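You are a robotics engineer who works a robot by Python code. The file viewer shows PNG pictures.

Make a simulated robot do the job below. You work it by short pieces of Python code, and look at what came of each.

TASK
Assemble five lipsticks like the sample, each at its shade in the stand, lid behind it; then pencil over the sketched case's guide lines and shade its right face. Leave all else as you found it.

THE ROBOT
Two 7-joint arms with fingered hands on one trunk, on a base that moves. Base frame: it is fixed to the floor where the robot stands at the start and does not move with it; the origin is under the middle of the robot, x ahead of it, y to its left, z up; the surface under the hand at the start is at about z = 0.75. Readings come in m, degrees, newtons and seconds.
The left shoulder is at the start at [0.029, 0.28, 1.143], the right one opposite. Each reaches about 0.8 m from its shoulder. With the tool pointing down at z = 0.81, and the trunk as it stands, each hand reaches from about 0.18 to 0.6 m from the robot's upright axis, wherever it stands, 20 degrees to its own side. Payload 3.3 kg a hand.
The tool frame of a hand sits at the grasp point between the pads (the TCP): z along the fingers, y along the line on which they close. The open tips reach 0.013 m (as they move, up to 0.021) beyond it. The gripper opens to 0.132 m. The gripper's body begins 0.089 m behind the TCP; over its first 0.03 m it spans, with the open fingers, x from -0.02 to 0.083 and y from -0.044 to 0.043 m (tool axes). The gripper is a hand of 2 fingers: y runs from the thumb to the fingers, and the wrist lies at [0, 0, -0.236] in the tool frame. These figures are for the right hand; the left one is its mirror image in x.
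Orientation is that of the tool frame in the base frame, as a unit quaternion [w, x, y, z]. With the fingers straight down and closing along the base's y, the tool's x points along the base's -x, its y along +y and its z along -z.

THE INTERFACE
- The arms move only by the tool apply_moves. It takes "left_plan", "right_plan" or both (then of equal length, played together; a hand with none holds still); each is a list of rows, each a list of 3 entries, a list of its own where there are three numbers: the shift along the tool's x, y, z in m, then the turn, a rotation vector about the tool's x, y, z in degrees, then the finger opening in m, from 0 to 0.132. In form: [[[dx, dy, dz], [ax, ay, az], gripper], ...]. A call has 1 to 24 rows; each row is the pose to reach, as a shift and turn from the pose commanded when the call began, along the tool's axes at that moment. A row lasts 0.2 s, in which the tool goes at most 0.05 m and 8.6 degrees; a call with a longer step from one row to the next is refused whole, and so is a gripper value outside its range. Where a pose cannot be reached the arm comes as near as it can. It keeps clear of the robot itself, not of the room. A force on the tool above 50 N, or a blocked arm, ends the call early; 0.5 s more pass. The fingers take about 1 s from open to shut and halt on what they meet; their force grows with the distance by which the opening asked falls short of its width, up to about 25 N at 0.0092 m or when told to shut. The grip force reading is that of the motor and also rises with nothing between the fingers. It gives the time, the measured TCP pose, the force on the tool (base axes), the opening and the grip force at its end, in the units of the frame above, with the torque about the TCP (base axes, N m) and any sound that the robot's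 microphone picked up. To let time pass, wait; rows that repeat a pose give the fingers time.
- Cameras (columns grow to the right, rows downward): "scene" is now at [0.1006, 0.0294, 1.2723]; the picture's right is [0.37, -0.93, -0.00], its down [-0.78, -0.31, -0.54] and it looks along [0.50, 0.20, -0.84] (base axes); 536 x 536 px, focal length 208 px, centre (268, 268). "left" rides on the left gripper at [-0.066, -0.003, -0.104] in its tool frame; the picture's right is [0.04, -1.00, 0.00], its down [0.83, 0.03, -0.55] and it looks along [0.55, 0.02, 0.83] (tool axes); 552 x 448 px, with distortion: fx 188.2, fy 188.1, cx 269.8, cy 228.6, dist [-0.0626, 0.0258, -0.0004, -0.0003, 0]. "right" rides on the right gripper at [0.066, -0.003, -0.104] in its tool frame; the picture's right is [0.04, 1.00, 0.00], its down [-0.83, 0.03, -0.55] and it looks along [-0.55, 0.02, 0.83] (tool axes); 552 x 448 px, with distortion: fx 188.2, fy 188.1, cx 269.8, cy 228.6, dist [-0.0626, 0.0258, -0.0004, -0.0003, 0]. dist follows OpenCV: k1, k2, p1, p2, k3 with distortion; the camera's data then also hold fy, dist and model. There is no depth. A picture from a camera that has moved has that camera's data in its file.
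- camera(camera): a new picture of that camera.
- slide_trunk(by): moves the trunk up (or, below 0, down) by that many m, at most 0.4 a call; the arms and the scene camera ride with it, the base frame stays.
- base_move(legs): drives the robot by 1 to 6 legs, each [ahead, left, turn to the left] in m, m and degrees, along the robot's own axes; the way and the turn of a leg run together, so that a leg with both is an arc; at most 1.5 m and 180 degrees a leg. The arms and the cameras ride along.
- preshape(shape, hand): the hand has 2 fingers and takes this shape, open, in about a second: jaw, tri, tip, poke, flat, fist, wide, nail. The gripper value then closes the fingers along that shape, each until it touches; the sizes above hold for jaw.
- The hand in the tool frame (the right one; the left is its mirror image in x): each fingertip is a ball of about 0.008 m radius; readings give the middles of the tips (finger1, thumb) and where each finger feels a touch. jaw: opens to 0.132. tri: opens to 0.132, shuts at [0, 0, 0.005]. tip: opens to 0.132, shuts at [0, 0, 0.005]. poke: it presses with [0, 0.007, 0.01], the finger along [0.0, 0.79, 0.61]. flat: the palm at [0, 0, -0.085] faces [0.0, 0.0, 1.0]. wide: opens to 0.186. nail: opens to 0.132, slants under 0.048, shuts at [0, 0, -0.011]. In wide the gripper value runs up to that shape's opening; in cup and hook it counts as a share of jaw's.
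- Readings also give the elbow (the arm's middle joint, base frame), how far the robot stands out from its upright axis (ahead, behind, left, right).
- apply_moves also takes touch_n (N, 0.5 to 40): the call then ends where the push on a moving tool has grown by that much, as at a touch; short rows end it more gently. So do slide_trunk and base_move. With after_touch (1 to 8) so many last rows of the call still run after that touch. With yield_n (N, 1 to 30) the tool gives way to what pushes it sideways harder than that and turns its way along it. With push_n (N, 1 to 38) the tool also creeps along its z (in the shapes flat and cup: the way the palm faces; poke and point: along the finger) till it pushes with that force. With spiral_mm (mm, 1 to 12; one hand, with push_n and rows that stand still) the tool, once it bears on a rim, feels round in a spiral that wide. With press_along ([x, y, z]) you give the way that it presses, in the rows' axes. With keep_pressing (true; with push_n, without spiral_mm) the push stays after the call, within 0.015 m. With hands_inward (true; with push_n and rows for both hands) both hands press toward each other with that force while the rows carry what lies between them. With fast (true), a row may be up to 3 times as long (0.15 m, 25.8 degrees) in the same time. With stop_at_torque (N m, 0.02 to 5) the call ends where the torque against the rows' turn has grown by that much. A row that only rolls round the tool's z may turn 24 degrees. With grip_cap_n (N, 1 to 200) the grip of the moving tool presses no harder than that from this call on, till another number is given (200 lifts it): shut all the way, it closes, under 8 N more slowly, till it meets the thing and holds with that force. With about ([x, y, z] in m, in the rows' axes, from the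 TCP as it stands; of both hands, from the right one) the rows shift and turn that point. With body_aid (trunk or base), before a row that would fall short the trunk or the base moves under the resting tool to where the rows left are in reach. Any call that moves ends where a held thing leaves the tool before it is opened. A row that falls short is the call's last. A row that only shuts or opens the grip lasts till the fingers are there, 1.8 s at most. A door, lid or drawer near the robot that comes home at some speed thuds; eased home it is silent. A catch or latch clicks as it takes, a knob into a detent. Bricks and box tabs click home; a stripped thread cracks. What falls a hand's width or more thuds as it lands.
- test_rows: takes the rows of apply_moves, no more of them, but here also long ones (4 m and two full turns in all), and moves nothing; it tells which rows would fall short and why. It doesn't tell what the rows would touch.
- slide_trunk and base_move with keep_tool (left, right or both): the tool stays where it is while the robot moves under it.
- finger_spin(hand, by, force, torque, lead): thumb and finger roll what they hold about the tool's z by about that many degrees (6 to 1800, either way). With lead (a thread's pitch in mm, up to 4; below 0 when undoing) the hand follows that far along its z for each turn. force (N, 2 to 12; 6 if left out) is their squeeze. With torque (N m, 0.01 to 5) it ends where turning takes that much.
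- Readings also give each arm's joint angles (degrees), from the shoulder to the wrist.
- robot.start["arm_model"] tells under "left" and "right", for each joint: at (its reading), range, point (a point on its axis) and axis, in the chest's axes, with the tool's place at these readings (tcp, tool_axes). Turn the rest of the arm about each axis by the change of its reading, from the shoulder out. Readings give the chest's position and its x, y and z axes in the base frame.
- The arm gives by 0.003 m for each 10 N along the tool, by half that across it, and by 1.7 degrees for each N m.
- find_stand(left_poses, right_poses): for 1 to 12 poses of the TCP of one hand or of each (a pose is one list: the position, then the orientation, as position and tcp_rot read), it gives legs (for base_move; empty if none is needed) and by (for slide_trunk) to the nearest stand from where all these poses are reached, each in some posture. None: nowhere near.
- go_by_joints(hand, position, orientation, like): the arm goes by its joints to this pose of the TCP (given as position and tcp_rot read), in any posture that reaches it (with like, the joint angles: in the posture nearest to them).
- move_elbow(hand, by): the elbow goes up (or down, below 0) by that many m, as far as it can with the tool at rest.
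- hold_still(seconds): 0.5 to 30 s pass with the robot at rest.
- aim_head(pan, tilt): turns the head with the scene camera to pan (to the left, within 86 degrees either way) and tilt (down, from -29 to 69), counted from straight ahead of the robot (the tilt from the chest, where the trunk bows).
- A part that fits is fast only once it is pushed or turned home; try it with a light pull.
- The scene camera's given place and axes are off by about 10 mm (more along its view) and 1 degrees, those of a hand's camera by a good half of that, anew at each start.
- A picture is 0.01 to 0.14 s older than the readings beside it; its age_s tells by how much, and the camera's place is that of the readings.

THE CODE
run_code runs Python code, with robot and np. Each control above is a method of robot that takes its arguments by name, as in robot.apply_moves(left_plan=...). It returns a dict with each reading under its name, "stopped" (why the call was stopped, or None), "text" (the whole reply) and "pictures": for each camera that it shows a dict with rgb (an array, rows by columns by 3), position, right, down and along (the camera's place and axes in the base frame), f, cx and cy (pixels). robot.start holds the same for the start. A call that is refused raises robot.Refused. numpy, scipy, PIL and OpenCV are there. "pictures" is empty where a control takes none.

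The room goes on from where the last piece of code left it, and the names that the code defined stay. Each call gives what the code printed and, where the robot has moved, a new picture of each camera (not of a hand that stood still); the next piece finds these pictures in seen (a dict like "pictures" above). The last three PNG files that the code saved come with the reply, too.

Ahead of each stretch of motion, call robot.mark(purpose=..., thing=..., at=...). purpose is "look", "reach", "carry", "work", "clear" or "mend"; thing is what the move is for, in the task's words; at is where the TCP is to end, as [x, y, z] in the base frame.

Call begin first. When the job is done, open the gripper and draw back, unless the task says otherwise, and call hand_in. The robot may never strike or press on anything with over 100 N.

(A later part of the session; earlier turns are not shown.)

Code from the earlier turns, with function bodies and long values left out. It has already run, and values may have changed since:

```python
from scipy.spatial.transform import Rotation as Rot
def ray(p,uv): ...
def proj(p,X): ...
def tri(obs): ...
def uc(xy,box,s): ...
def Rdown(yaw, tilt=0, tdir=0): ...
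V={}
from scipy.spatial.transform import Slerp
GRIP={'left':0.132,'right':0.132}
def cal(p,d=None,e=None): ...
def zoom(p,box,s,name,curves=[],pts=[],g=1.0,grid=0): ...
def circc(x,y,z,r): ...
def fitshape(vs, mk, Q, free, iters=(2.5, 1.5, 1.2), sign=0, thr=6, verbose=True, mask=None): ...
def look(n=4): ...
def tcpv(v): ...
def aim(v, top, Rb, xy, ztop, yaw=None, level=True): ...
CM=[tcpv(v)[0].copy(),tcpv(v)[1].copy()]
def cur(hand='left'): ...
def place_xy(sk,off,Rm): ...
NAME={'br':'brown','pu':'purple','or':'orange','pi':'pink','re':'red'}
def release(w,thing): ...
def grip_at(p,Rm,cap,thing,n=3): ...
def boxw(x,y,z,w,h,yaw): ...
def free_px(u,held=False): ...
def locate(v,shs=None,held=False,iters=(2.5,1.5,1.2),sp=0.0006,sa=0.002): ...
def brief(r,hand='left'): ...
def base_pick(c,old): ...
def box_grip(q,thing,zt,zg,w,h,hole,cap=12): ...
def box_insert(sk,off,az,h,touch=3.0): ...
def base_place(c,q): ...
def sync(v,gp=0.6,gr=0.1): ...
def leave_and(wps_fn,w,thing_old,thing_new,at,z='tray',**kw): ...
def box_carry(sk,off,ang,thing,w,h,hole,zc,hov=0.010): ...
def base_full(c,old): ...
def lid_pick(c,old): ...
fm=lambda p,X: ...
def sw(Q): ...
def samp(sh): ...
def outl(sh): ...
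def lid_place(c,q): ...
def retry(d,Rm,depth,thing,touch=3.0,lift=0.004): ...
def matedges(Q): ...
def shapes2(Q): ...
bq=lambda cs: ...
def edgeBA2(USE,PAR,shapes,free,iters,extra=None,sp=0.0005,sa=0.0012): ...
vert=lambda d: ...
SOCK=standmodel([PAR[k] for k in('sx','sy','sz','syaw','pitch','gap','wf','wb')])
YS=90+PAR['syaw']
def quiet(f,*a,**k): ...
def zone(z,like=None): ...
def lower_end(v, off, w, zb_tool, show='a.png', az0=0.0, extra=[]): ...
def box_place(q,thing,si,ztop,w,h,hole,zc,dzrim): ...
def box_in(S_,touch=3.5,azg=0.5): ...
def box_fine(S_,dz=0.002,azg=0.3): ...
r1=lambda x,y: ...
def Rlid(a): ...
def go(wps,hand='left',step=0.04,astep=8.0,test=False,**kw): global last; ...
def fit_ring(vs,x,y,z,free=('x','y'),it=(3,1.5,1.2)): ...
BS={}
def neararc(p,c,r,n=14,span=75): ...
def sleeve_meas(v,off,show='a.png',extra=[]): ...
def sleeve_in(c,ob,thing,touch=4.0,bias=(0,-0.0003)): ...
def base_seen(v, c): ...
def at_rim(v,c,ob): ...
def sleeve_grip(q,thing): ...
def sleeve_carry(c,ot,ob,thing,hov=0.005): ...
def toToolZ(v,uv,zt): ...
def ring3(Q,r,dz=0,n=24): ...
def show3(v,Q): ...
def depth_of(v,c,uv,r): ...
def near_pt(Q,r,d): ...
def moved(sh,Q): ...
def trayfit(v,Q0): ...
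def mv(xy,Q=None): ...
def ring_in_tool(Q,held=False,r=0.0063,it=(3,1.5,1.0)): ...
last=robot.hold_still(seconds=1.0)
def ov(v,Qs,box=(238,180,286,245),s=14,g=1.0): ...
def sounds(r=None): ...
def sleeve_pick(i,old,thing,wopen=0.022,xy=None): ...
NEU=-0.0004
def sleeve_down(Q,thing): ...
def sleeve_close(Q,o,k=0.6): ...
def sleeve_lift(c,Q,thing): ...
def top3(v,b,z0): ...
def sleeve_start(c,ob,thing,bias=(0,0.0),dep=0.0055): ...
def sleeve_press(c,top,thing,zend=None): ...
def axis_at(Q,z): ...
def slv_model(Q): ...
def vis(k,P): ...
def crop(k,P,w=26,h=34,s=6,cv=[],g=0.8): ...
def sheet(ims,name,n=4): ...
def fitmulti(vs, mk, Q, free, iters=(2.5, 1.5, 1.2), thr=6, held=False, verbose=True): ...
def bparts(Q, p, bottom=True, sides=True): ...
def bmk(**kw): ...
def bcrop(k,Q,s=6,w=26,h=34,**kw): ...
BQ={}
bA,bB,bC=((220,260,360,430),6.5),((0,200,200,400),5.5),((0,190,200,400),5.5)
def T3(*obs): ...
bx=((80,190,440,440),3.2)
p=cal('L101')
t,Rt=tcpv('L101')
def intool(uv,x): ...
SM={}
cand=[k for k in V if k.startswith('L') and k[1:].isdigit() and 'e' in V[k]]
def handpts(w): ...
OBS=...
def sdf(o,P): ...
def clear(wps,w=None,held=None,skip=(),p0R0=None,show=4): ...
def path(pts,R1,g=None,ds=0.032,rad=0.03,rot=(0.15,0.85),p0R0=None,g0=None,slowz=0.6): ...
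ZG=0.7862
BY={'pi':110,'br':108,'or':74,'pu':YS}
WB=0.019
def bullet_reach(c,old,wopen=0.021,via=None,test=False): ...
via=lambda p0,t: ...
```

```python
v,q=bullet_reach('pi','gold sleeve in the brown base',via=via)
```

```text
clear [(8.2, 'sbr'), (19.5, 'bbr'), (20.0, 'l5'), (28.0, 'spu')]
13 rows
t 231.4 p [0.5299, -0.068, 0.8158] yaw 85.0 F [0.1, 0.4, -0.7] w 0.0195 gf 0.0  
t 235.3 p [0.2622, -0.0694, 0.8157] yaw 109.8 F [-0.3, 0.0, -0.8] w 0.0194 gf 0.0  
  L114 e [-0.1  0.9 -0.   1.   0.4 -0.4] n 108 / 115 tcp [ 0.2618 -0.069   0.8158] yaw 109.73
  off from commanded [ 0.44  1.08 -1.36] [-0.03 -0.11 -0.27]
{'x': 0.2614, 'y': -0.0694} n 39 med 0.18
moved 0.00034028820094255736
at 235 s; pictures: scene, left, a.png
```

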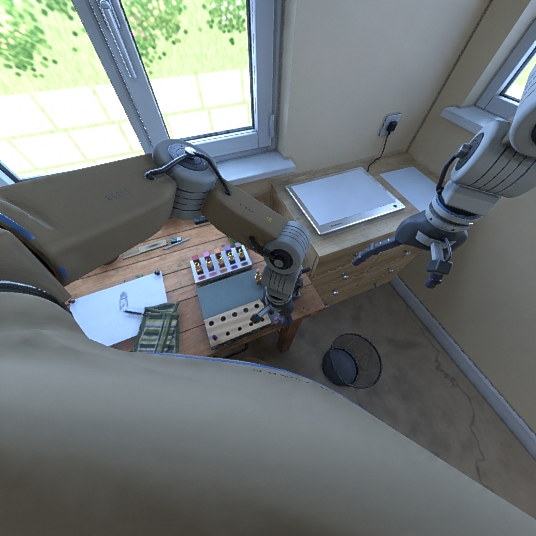

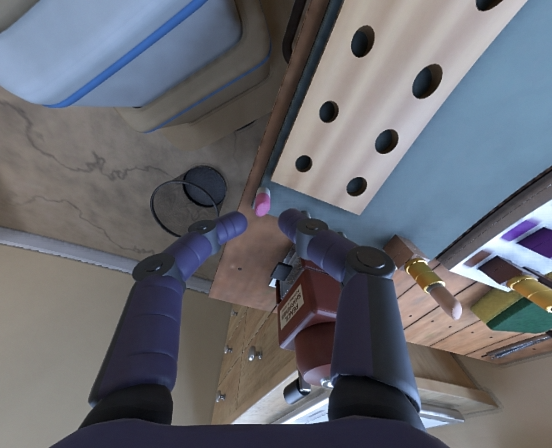

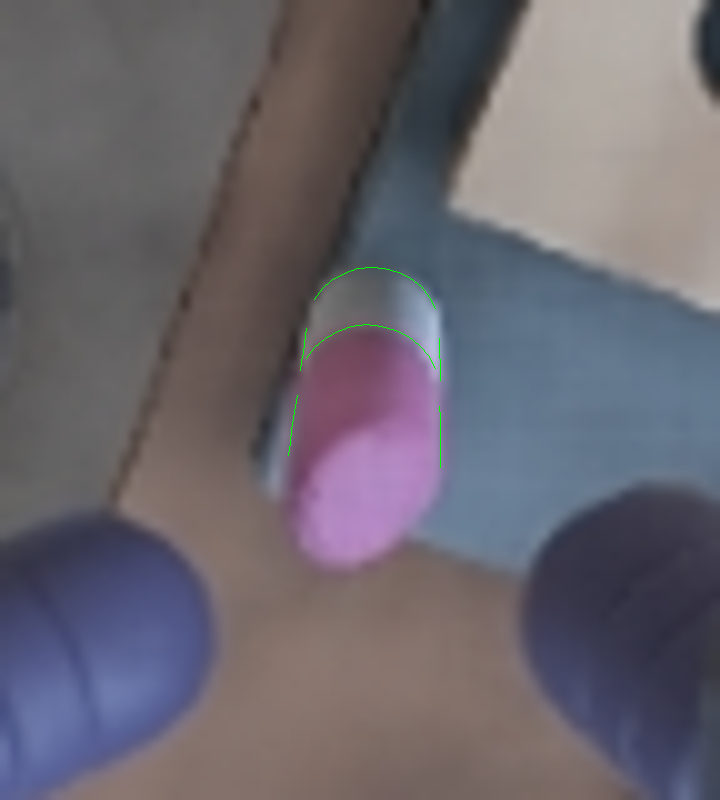

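```python
def bullet_in_tool(q,held=False,free=('x','y'),bottom=True,it=(2.5,1.5,1.0),s=0.7,shs=None):
    v=look(4);locate(v,shs,held=held);sync(v,s);t,Rt=tcpv(v)
    def mk(Q,p):
        o=bparts(Q,p,bottom=bottom);X,T=np.vstack([a for a,b in o]),np.vstack([b for a,b in o])
        return X,T
    q=fitmulti([v],mk,q,list(free),it,held=True)
    Rb=Rot.from_rotvec(np.radians([q['ax'],q['ay'],0])).as_matrix();c=np.array([q['x'],q['y'],q['z']])
    o=Rt.T@(c+Rb[:,2]*((t+Rt@[0,0,0.005]-c)@Rb[:,2])-t)
    print('axis at the tips, in tool',(o*1000).round(2),'tips',last['left_fingertips'])
    bcrop(v,q,11,34,36,bottom=bottom).save('a.png');return v,q,o
def bullet_down(c,q):
    tgt=place_xy((q['x'],q['y']),(NEU,-0.0001),CM[1])+[0,0,ZG]
    robot.mark(purpose='reach',thing=NAME[c]+' bullet',at=tgt.tolist())
    go([(tgt+[0,0,0.023],None,None),(tgt,None,None,3)])
    return bullet_in_tool(q,bottom=c!='pu')
v,q,o=bullet_down('pi',q)
```

```text
t 236.6 p [0.2617, -0.0711, 0.7847] yaw 109.8 F [-1.0, -0.2, 1.0] w 0.0194 gf 0.0  
  L115 e [ 0.3  0.7  0.1  0.4  0.1 -0.3] n 87 / 93 tcp [ 0.2613 -0.0704  0.7852] yaw 109.72
  off from commanded [-0.21 -0.58 -0.97] [ 0.06 -0.19 -0.25]
{'x': 0.2614, 'y': -0.0693} n 43 med 0.17
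axis at the tips, in tool [-1.   -0.47  5.  ] tips [[-0.0005, 0.0175, 0.0053], [-0.0002, -0.0184, 0.0044]]
at 237 s; pictures: scene, left, a.png
```

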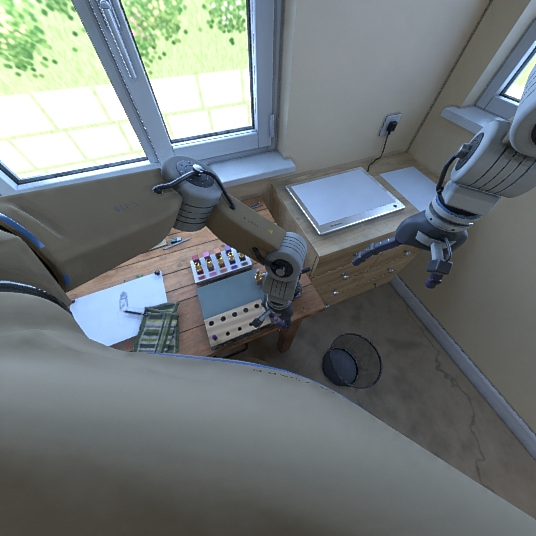

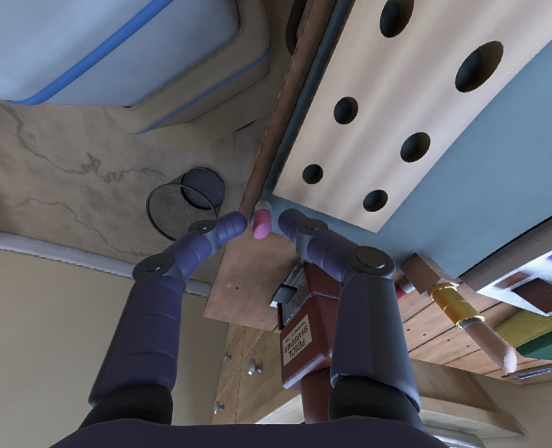

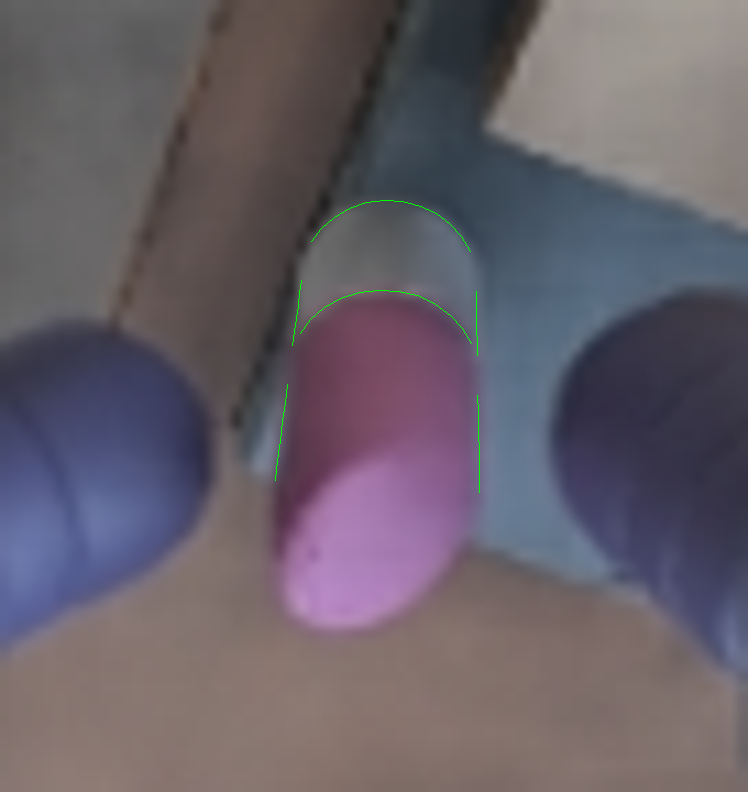

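```python
def bullet_close(c,q,o,k=0.8):
    d=CM[1]@np.array([o[0]-NEU,o[1]+0.0003,0])*k;d[2]=(ZG-CM[0][2])
    go([(CM[0]+d,None,0.0)],grip_cap_n=5)
    return bullet_in_tool(q,held=True,free=('x','y','ax','ay'),bottom=True) if c!='pu' else bullet_in_tool(q,held=True,bottom=False)
v,q,o=bullet_close('pi',q,o)
```

```text
t 237.9 p [0.2631, -0.0699, 0.7858] yaw 109.8 F [-0.1, -0.9, 0.5] w 0.007 gf 4.6  [[-0.0001, 0.0053, 0.0041], [-0.0005, -0.0059, 0.005]]
  L116 e [-1.   0.9 -0.4  0.6  0.6 -0.6] n 88 / 93 tcp [ 0.2616 -0.0696  0.7857] yaw 109.76
  off from commanded [ 0.3   0.17 -0.51] [-0.08 -0.09 -0.19]
{'x': 0.2617, 'y': -0.0697, 'ax': 1.6747, 'ay': -0.0915} n 35 med 0.19
axis at the tips, in tool [ 0.35 -0.    5.01] tips [[-0.0001, 0.0109, 0.0055], [0.0003, -0.0109, 0.0047]]
at 238 s; pictures: scene, left, a.png
```

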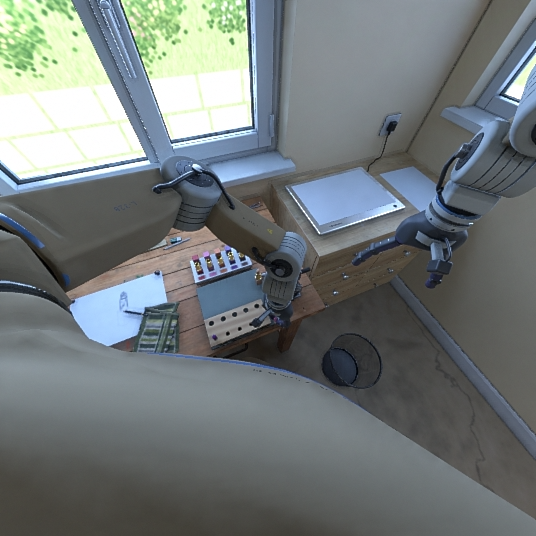

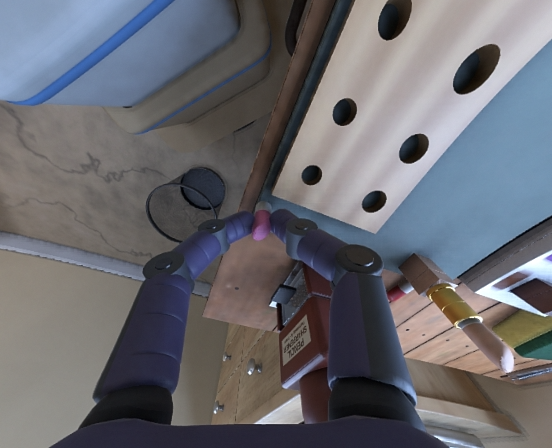

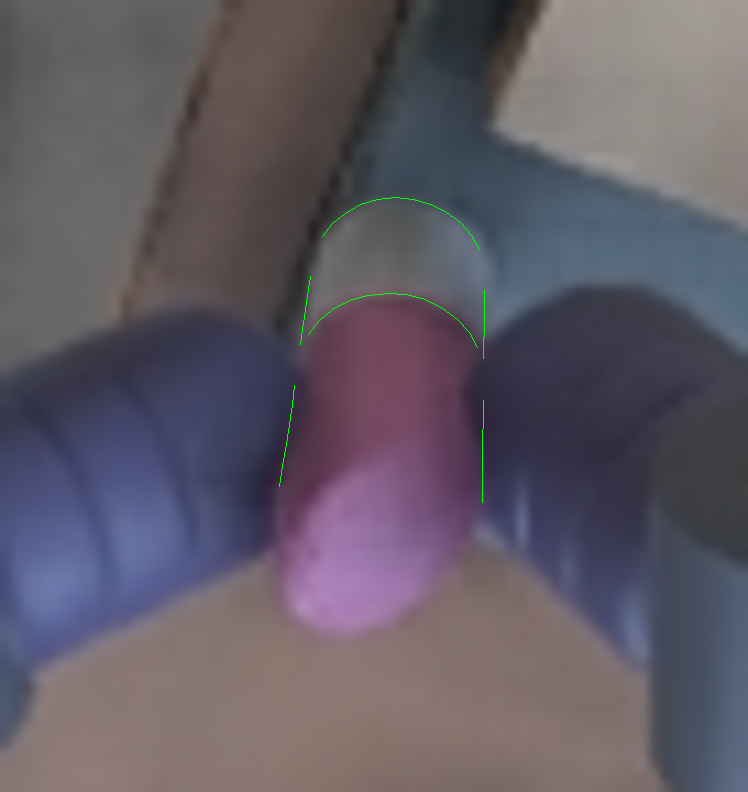

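```python
HB=np.array([(0,0,z,0.006) for z in np.linspace(-0.01,0.0215,5)]);ZS=0.8192
def in_hand(v,q):
    t,Rt=tcpv(v);Rb=Rot.from_rotvec(np.radians([q['ax'],q['ay'],0])).as_matrix()
    return dict(c=Rt.T@(np.array([q['x'],q['y'],q['z']])-t),a=Rt.T@Rb[:,2])
def from_hand(v,H):
    t,Rt=tcpv(v);c=t+Rt@H['c'];a=Rt@H['a']
    return dict(x=c[0],y=c[1],z=c[2],ax=-np.degrees(np.arcsin(a[1])),ay=np.degrees(np.arcsin(a[0])),rw=0.0059,rc=0.0059,h=0.0131)
def cupmk(Q,p):
    o=bparts(Q,p);o=[o[0],o[1],o[3],o[5]];return np.vstack([a for a,b in o]),np.vstack([b for a,b in o])
def mouth(v,c,span=70,fit=True):
    p=cal(v);m=dict(SM[c],z=ZS)
    if fit: m=fitshape([v],lambda Q:[neararc(p,(Q['x'],Q['y'],ZS),0.0063,20,span)],m,['x','y'],(1.5,1.0))
    return m
def bullet_meas(c,H,free=('x','y','ax','ay')):
    v=look(6);locate(v,held=True);sync(v,0.55);t,Rt=tcpv(v)
    q=fitmulti([v],cupmk,from_hand(v,H),list(free),(2,1.5,1.0),held=True);H=in_hand(v,q);m=mouth(v,c)
    bot=t+Rt@(H['c']-H['a']*q['h'])
    print('cup top in tool',(H['c']*1000).round(2),'axis',H['a'].round(3),'bottom-mouth',((bot-[m['x'],m['y'],ZS])*1000).round(2),'mouth-SM',((np.array([m['x']-SM[c]['x'],m['y']-SM[c]['y']]))*1000).round(2))
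    p=cal(v);u=proj(p,bot[None])[0]
    zoom(v,(u[0]-30,u[1]-28,u[0]+30,u[1]+42),13,'a.png',[a for a,b in bparts(q,p)]+[circc(m['x'],m['y'],ZS,0.0063)],g=0.8)
    return v,H,m
def bullet_carry(c,H,via,Rm=None,hov=0.006):
    Rm=Rdown(YS) if Rm is None else Rm;ob=H['c']-H['a']*0.0131;m=SM[c];pp=np.array([m['x'],m['y'],ZS+hov])-Rm@ob;p0=CM[0]
    wps=path(via(p0,pp)+[pp+[0,0,0.006]],Rm,rad=0.025)+[(pp,Rm,None,3)]
    OBS.pop('b'+c,None);mm=clear(wps[1:],0.008,held=HB,p0R0=wps[0][:2]);assert mm>2.5
    robot.mark(purpose='carry',thing=NAME[c]+' bullet',at=(pp-[0,0,hov+0.0115]).tolist())
    go(wps);return bullet_meas(c,H)
q['z']=0.7727;H=in_hand(v,q);print(H)
viac=lambda p0,t:[np.r_[p0[:2],0.846],(0.36,-0.01,0.86),(t[0]-0.05,t[1],0.866),np.r_[t[:2],0.866]]
v,H,m=bullet_carry('pi',H,viac)
```

```text
{'c': array([ 0.0001, -0.0001,  0.013 ]), 'a': array([ 0.029 ,  0.0099, -0.9995])}
clear [(4.5, 'spi'), (16.5, 'rack'), (18.6, 'bbr'), (27.3, 'sor')]
t 242.3 p [0.5389, 0.049, 0.85] yaw 85.4 F [0.6, 0.0, 0.0] w 0.0069 gf 4.9  [[-0.0001, 0.0062, 0.0055], [-0.0001, -0.0067, 0.0044]]
  L117 e [-0.1 -0.7  0.5 -0.5  0.6  1.4] n 149 / 154 tcp [0.539  0.0481 0.8515] yaw 85.23
  off from commanded [ 0.3  -0.14  0.16] [ 0.06  0.   -0.05]
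{'x': 0.5393, 'y': 0.048, 'ax': 1.4598, 'ay': -2.0641} n 32 med 0.1
{'x': 0.5393, 'y': 0.0493} n 20 med 0.22
cup top in tool [ 0.08 -0.28 12.99] axis [ 0.027  0.034 -0.999] bottom-mouth [ 0.42 -0.88  6.17] mouth-SM [0.39 0.74]
at 242 s; pictures: scene, left, a.png
```

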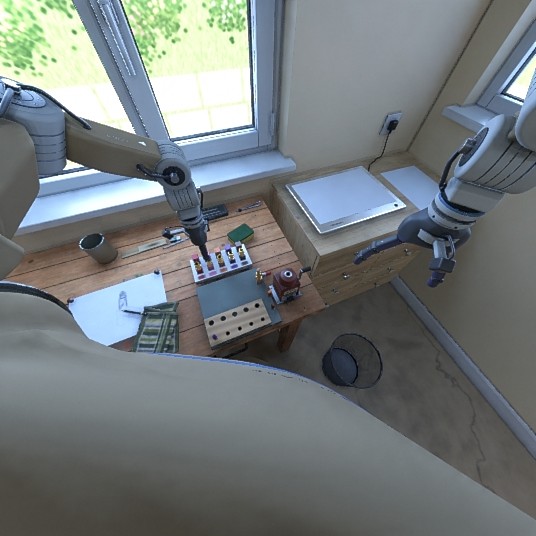

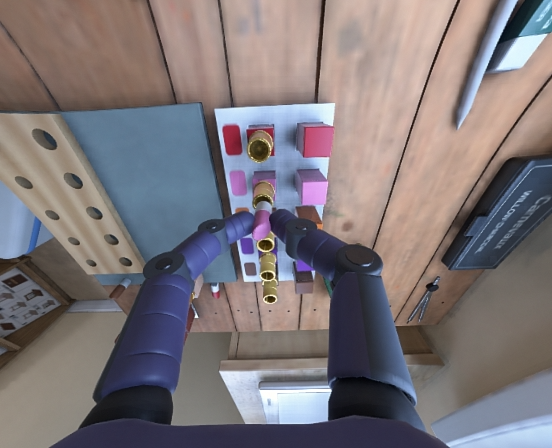

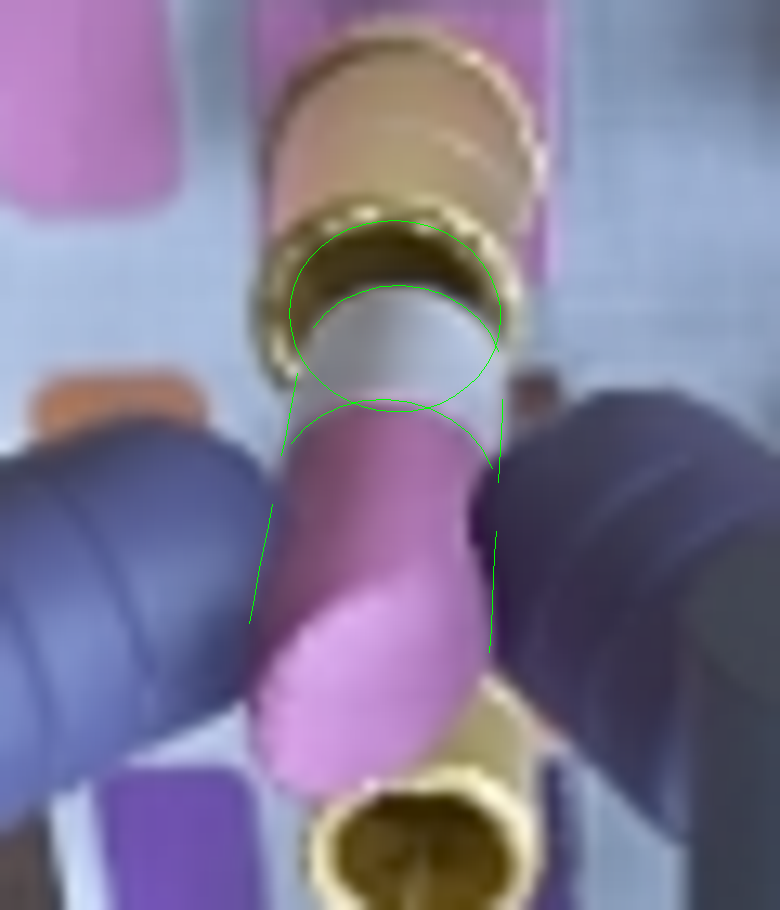

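```python
def mouth(v,c,span=75,fit=True):
    p=cal(v);m=dict(SM[c],z=ZS)
    def mk(Q):
        X,T=neararc(p,(Q['x'],Q['y'],ZS),0.0063,20,span);return [(X,-T)]
    return fitshape([v],mk,m,['x','y'],(1.5,1.0),sign=1)
m=mouth(v,'pi');t,Rt=tcpv(v);bot=t+Rt@(H['c']-H['a']*0.0131);print(((bot-[m['x'],m['y'],ZS])*1000).round(2))
u=proj(cal(v),bot[None])[0]
zoom(v,(u[0]-30,u[1]-28,u[0]+30,u[1]+22),15,'a.png',[circc(m['x'],m['y'],ZS,0.0063),circc(m['x'],m['y'],ZS,0.008)],g=0.8)
```

```text
{'x': 0.5393, 'y': 0.0493} n 20 med 0.27
[ 0.41 -0.88  6.17]
at 242 s; pictures: a.png
```

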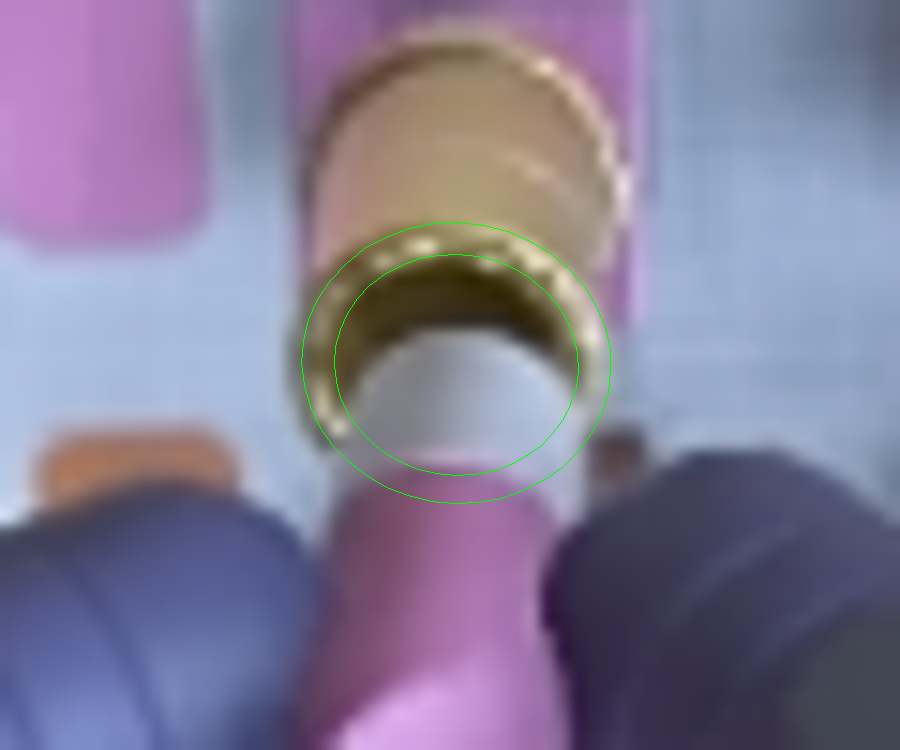

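```python
def bullet_start(c,H,m,dep=0.005,kt=0.7,touch=2.5):
    a=CM[1]@H['a'];rv=np.cross(a,[0,0,1]);Rm=Rot.from_rotvec(kt*rv).as_matrix()@CM[1];ob=H['c']-H['a']*0.0131
    pp=np.array([m[0],m[1],ZS])-Rm@ob;z0=CM[0][2];print('correction',((pp[:2]-CM[0][:2])*1000).round(2))
    robot.mark(purpose='work',thing=NAME[c]+' bullet into its sleeve',at=(pp-[0,0,0.0115]).tolist())
    go([(np.r_[pp[:2],pp[2]+0.004],Rm,None,2),(pp-[0,0,dep],Rm,None,4)],touch_n=touch);print(sounds())
    return bullet_state(c,H)
def bullet_state(c,H,gain=0.7):
    v=look(6);locate(v,held=True);sync(v,gain);t,Rt=tcpv(v);p=cal(v)
    def mk(Q,p):
        o=bparts(Q,p);return o[0]
    q=fitmulti([v],mk,from_hand(v,H),['x','y'],(2.5,1.5,1.0),held=True);H2=in_hand(v,q);bot=t+Rt@(H['c']-H['a']*0.0131)
    m=mouth(v,c);print('cup top in tool',(H2['c']*1000).round(2),'nominal bottom-mouth',((bot-[m['x'],m['y'],ZS])*1000).round(2),'mouth-SM',((np.array([m['x']-SM[c]['x'],m['y']-SM[c]['y']]))*1000).round(2))
    u=proj(p,np.array([[m['x'],m['y'],ZS]]))[0]
    zoom(v,(u[0]-30,u[1]-32,u[0]+30,u[1]+38),13,'a.png',[bparts(q,p)[0][0],circc(m['x'],m['y'],ZS,0.0063)],g=0.8);return v,q,m
v,q,m=bullet_start('pi',H,(0.5391,0.0490))
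```

```text
correction [0.16 1.03]
t 243.8 p [0.5384, 0.0493, 0.8401] yaw 85.2 F [-0.5, 0.2, -0.3] w 0.0069 gf 5.3  [[0.0004, 0.0059, 0.0056], [0.0001, -0.0062, 0.005]]
[]
  L118 e [0.8 0.4 0.7 1.2 0.9 2.5] n 151 / 158 tcp [0.5386 0.0488 0.8403] yaw 85.19
  off from commanded [-0.45 -0.46  0.01] [-0.05  0.08 -0.1 ]
{'x': 0.5384, 'y': 0.0484} n 12 med 0.15
{'x': 0.5396, 'y': 0.0491} n 10 med 0.16
cup top in tool [ 0.08 -0.17 13.  ] nominal bottom-mouth [-1.03 -0.64 -4.99] mouth-SM [0.72 0.63]
at 244 s; pictures: scene, left, a.png
```

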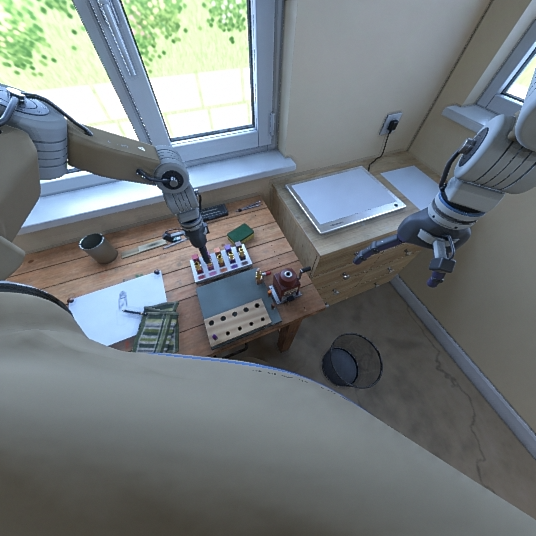

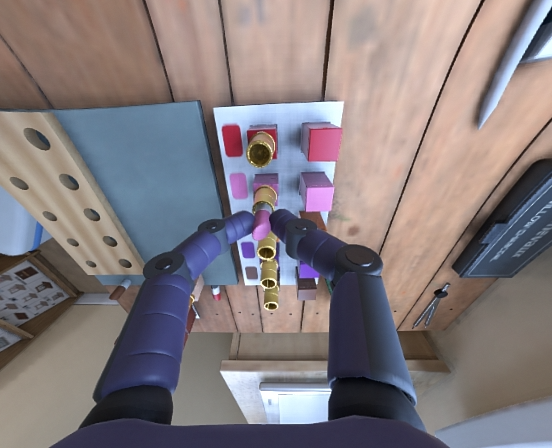

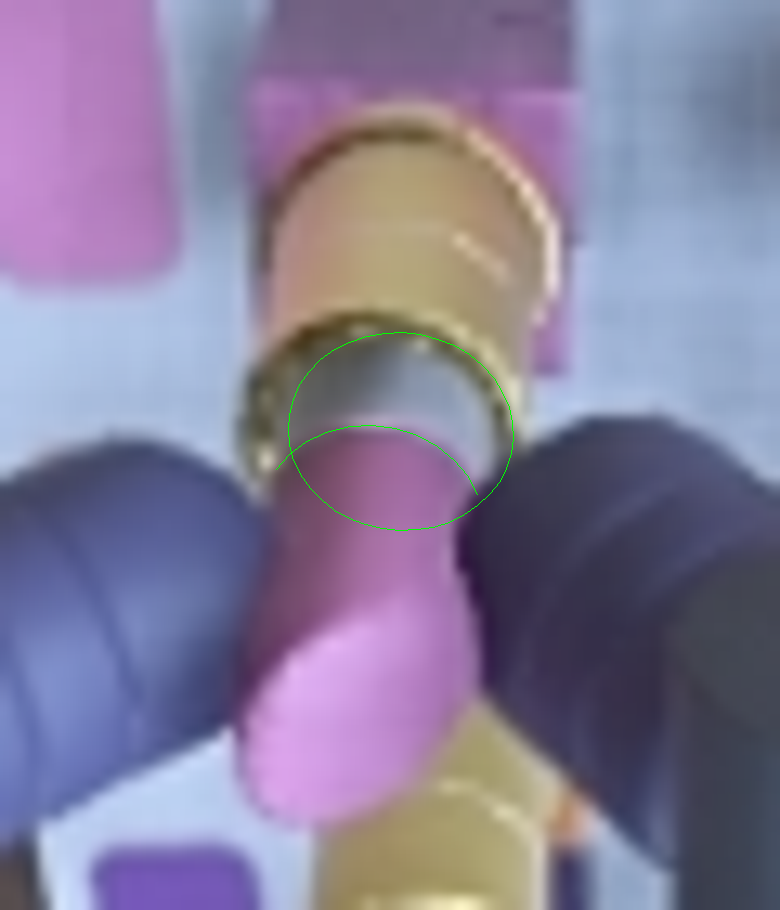

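```python
def bullet_press(c,H,d=(0,0),cap=10,touch=8):
    p=CM[0]+np.r_[d,0];zend=ZS-0.0115-(CM[1]@(H['c']-H['a']*0.0131))[2]
    go([(p-[0,0,0.0003],None,0.0),(np.r_[p[:2],zend-0.005],None,0.0,5)],touch_n=touch,grip_cap_n=cap);print(sounds(),'expected end',round(zend,4))
    return bullet_state(c,H,0.0)
v,q,m=bullet_press('pi',H,(0.0004,0.0001))
```

```text
t 245.7 p [0.5386, 0.0484, 0.8342] yaw 85.2 F [0.0, -0.3, 1.8] w 0.0067 gf 9.4 STOP stopped in row 6 (left hand): the force on the tool changed by as much as w [[-0.0002, 0.0062, 0.005], [-0.0001, -0.0063, 0.0051]]
[] expected end 0.8338
  L119 e [ 0.3  0.3  0.2  1.2 -0.7  1.1] n 148 / 157 tcp [0.5383 0.0489 0.8344] yaw 85.20
  off from commanded [-0.76 -0.08  0.18] [-0.1   0.05 -0.08]
{'x': 0.5386, 'y': 0.0506} n 9 med 0.16
{'x': 0.5397, 'y': 0.0493} n 15 med 0.17
cup top in tool [-1.96 -0.41 12.95] nominal bottom-mouth [ -1.32  -0.69 -10.92] mouth-SM [0.79 0.82]
at 246 s; pictures: scene, left, a.png
```

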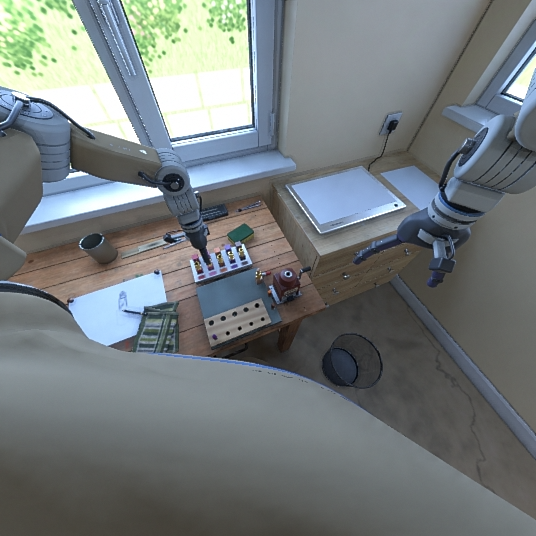

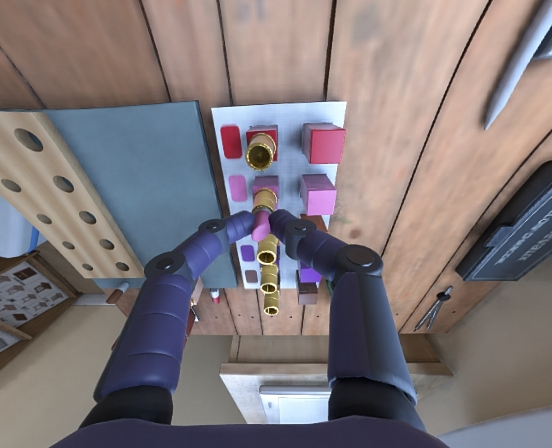

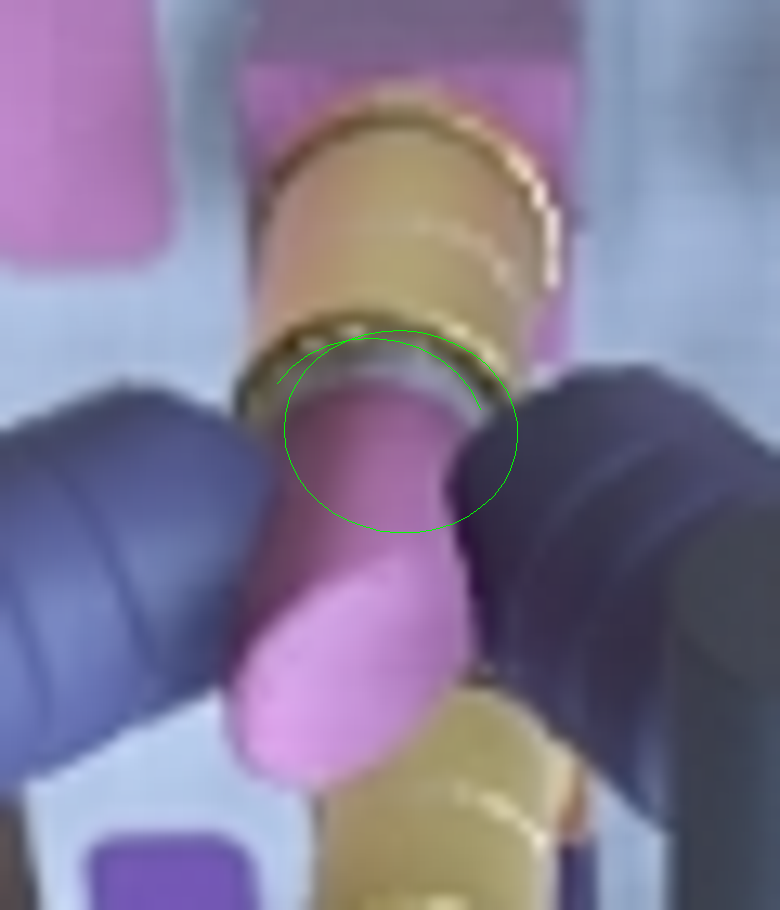

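```python
vs=['L110','L111','L113','L114','L115','L116']
Sq=dict(x=0.4147,y=-0.0855,z=0.8185,rw=0.0059,rc=0.0059,h=0.013,ax=0,ay=0)
P=tri([(cal('L113'),uc((628,328),*bB)),(cal('L110'),uc((668,295),*bC))]);print(P)
Sq.update(x=P[0][0],y=P[0][1],z=P[0][2])
Sq=fitmulti(vs,bmk(bottom=False),Sq,['x','y','z'],(3,2,1.5,1.0))
ims=[]
for k in ['L113','L110','L115','L114']:
    p=cal(k);ims.append(crop(k,(Sq['x'],Sq['y'],Sq['z']),24,24,13,[bparts(Sq,p,bottom=False)[0][0]]+[neararc(p,(Sq['x'],Sq['y'],Sq['z']-d),0.008,20,100)[0] for d in (0.003,)]))
sheet(ims,'a.png',2)
```

```text
(array([ 0.418 , -0.0816,  0.8197]), [0.3, 0.2])
{'x': 0.4179, 'y': -0.082, 'z': 0.8193} n 100 med 0.2
at 246 s; pictures: a.png
```

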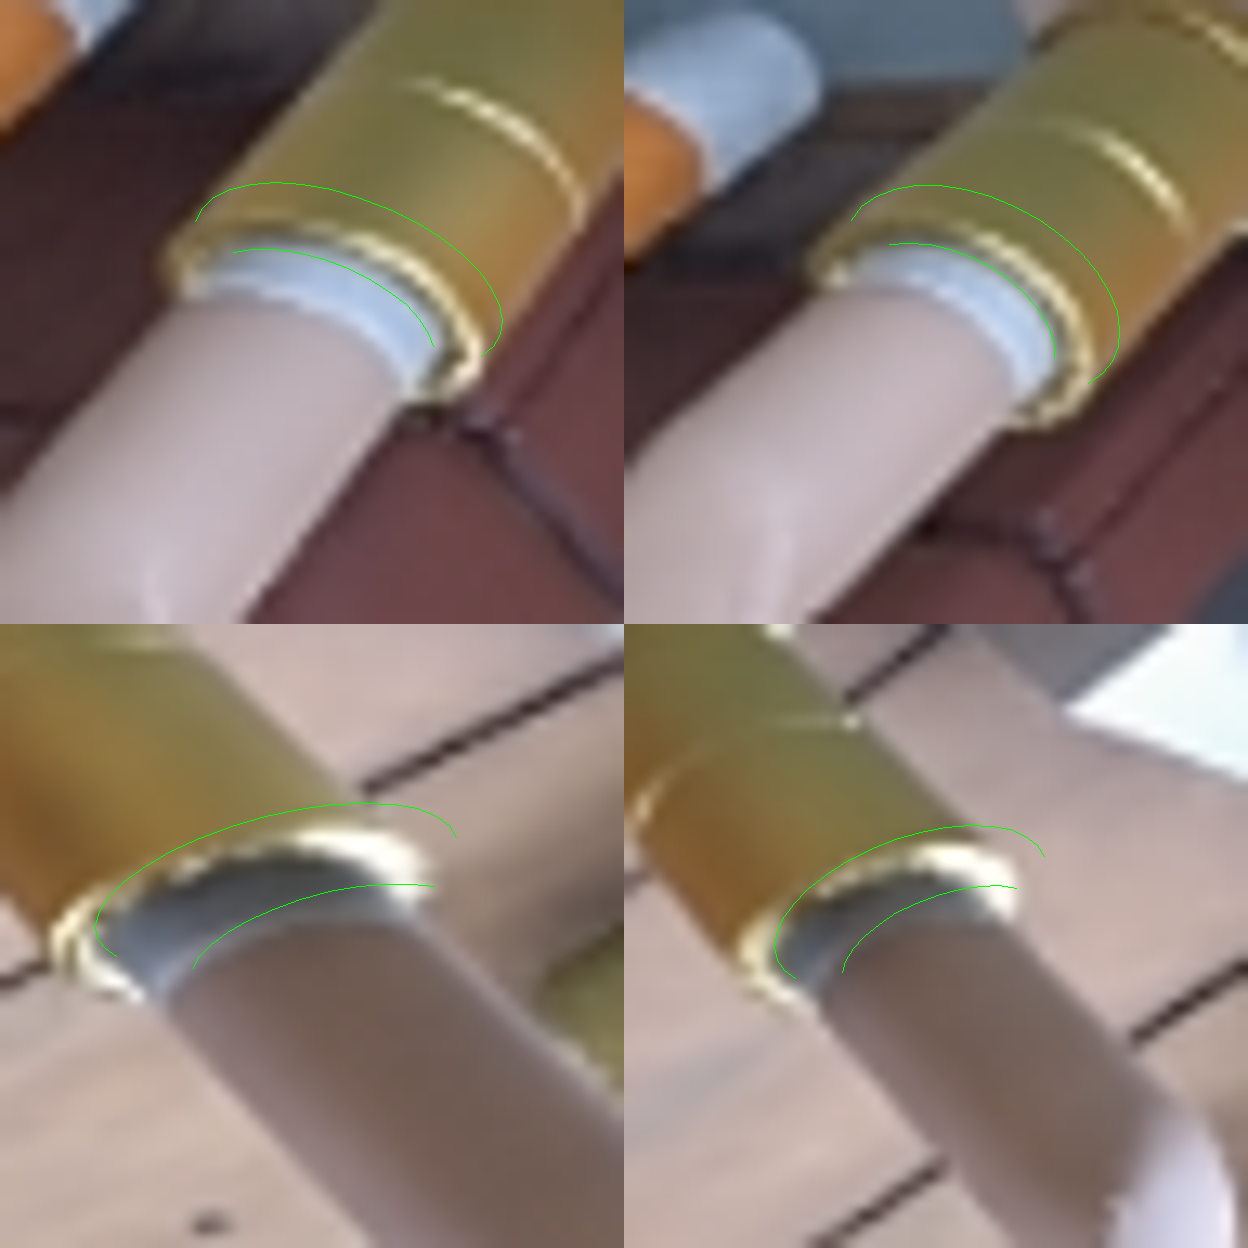

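```python
def cupring(Q,p):
    o=bparts(Q,p,bottom=False);X,T=neararc(p,(Q['x'],Q['y'],Q['z']-Q['d']),0.0063,14,60)
    return np.vstack([a for a,b in o]+[X]),np.vstack([b for a,b in o]+[T])
Sq=dict(x=0.4145,y=-0.0852,z=0.8197,rw=0.0059,rc=0.0059,h=0.013,ax=0,ay=0,d=0.002)
Sq=fitmulti(vs,bmk(bottom=False),Sq,['x','y'],(2,1.5))
Sq=fitmulti(vs,cupring,Sq,['x','y','z','d'],(1.2,1.0))
ims=[]
for k in ['L113','L115']:
    p=cal(k);ims.append(crop(k,(Sq['x'],Sq['y'],Sq['z']),24,24,13,[bparts(Sq,p,bottom=False)[0][0]]+[neararc(p,(Sq['x'],Sq['y'],Sq['z']-Sq['d']),0.0063,20,100)[0]]))
p=cal(v)
for d in (0.002,0.003):
    Pq=dict(Sq,x=0.5386,y=0.0488,z=ZS+d,d=d)
    ims.append(crop(v,(Pq['x'],Pq['y'],Pq['z']),24,24,13,[bparts(Pq,p,bottom=False)[0][0]]+[neararc(p,(Pq['x'],Pq['y'],ZS),0.0063,20,100)[0]]))
sheet(ims,'a.png',2)
```

```text
{'x': 0.4144, 'y': -0.0843} n 86 med 0.3
{'x': 0.4152, 'y': -0.0837, 'z': 0.8203, 'd': 0.0028} n 179 med 0.23
at 246 s; pictures: a.png
```

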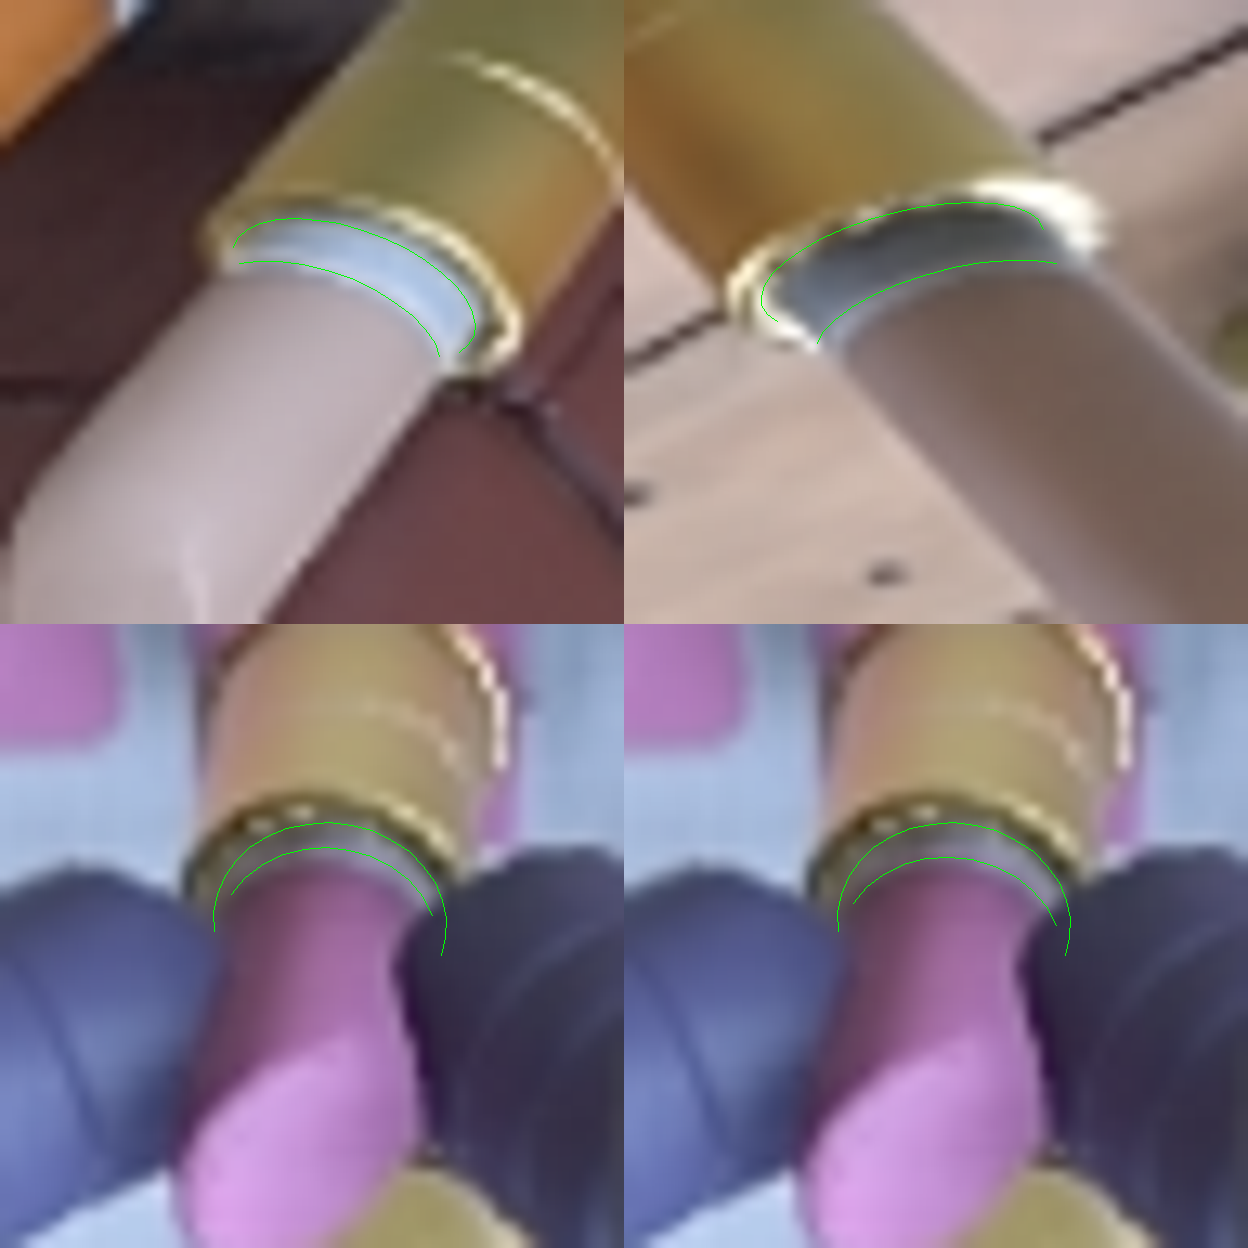

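```python
v0=v;robot.mark(purpose='work',thing='pink bullet, light pull to try its seat',at=(CM[0]+[0,0,0.004]).tolist())
go([(CM[0]+[0,0,0.004],None,0.0,3)]);print(sounds(),last['left_contact_force'])
v=look(6);locate(v,held=True)
sheet([zoom(k,(238,165,292,245),12,None,g=0.8) for k in (v0,v)],'a.png')
```

```text
t 246.6 p [0.5387, 0.0506, 0.8361] yaw 85.2 F [-0.6, 0.5, -0.4] w 0.0069 gf 10.3  [[-0.0007, 0.0059, 0.0053], [-0.0002, -0.006, 0.0045]]
[] [-0.6, 0.5, -0.4]
  L120 e [ 0.3 -0.8  0.4 -0.3  1.6 -0.3] n 154 / 161 tcp [0.5381 0.0492 0.8365] yaw 85.25
at 247 s; pictures: scene, a.png
```

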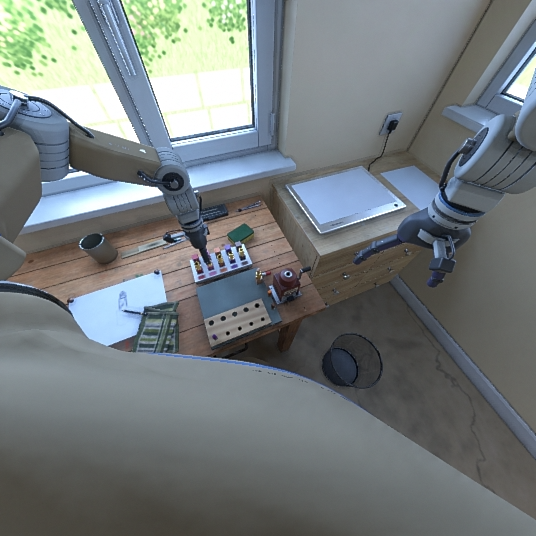

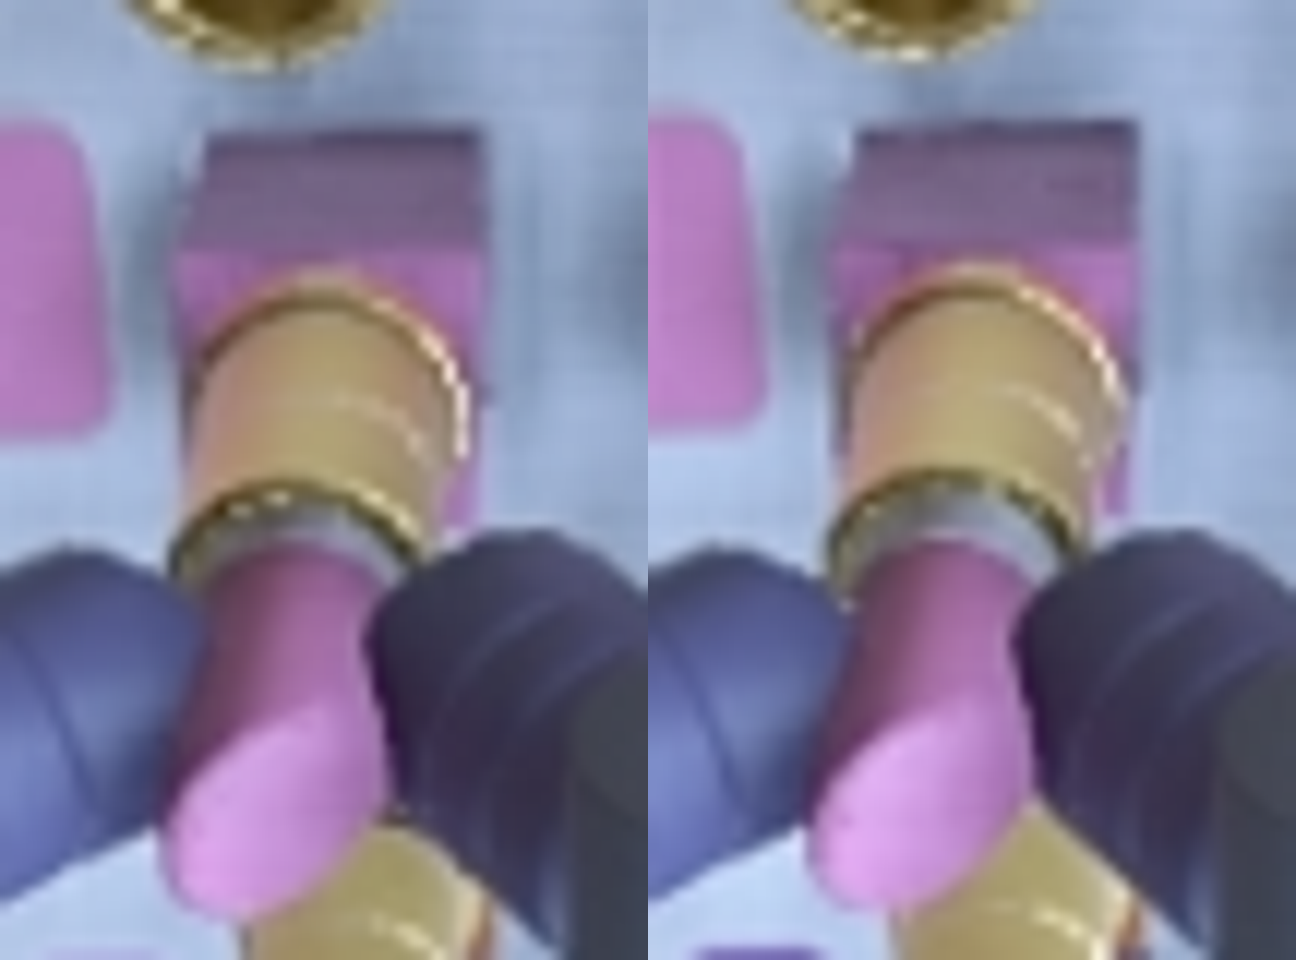

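```python
sync(v,0.7)
p=np.array([CM[0][0]+0.0003,CM[0][1],0.8255])
robot.mark(purpose='work',thing='pink bullet into its sleeve',at=[p[0],p[1],0.833])
go([(np.r_[p[:2],0.8345],None,0.0),(p,None,0.0,6)],touch_n=15,grip_cap_n=15);print(sounds())
v1=look(6);locate(v1,held=True);print(CM[0])
sheet([zoom(k,(238,165,292,245),12,None,g=0.8) for k in (v0,v1)],'a.png')
```

```text
off from commanded [-1.02  0.21 -1.69] [-0.08  0.03 -0.02]
t 248.7 p [0.5402, 0.0495, 0.8329] yaw 85.2 F [0.4, -1.2, 3.7] w 0.0075 gf 15.3 STOP stopped in row 7 (left hand): the force on the tool changed by as much as w [[0.0003, 0.0054, 0.0048], [0.0002, -0.0067, 0.0049]]
[]
  L121 e [ 0.4 -0.5  0.4 -0.4  0.7  1. ] n 151 / 158 tcp [0.5396 0.0483 0.8337] yaw 85.20
[0.5387 0.0491 0.83  ]
at 249 s; pictures: scene, a.png
```

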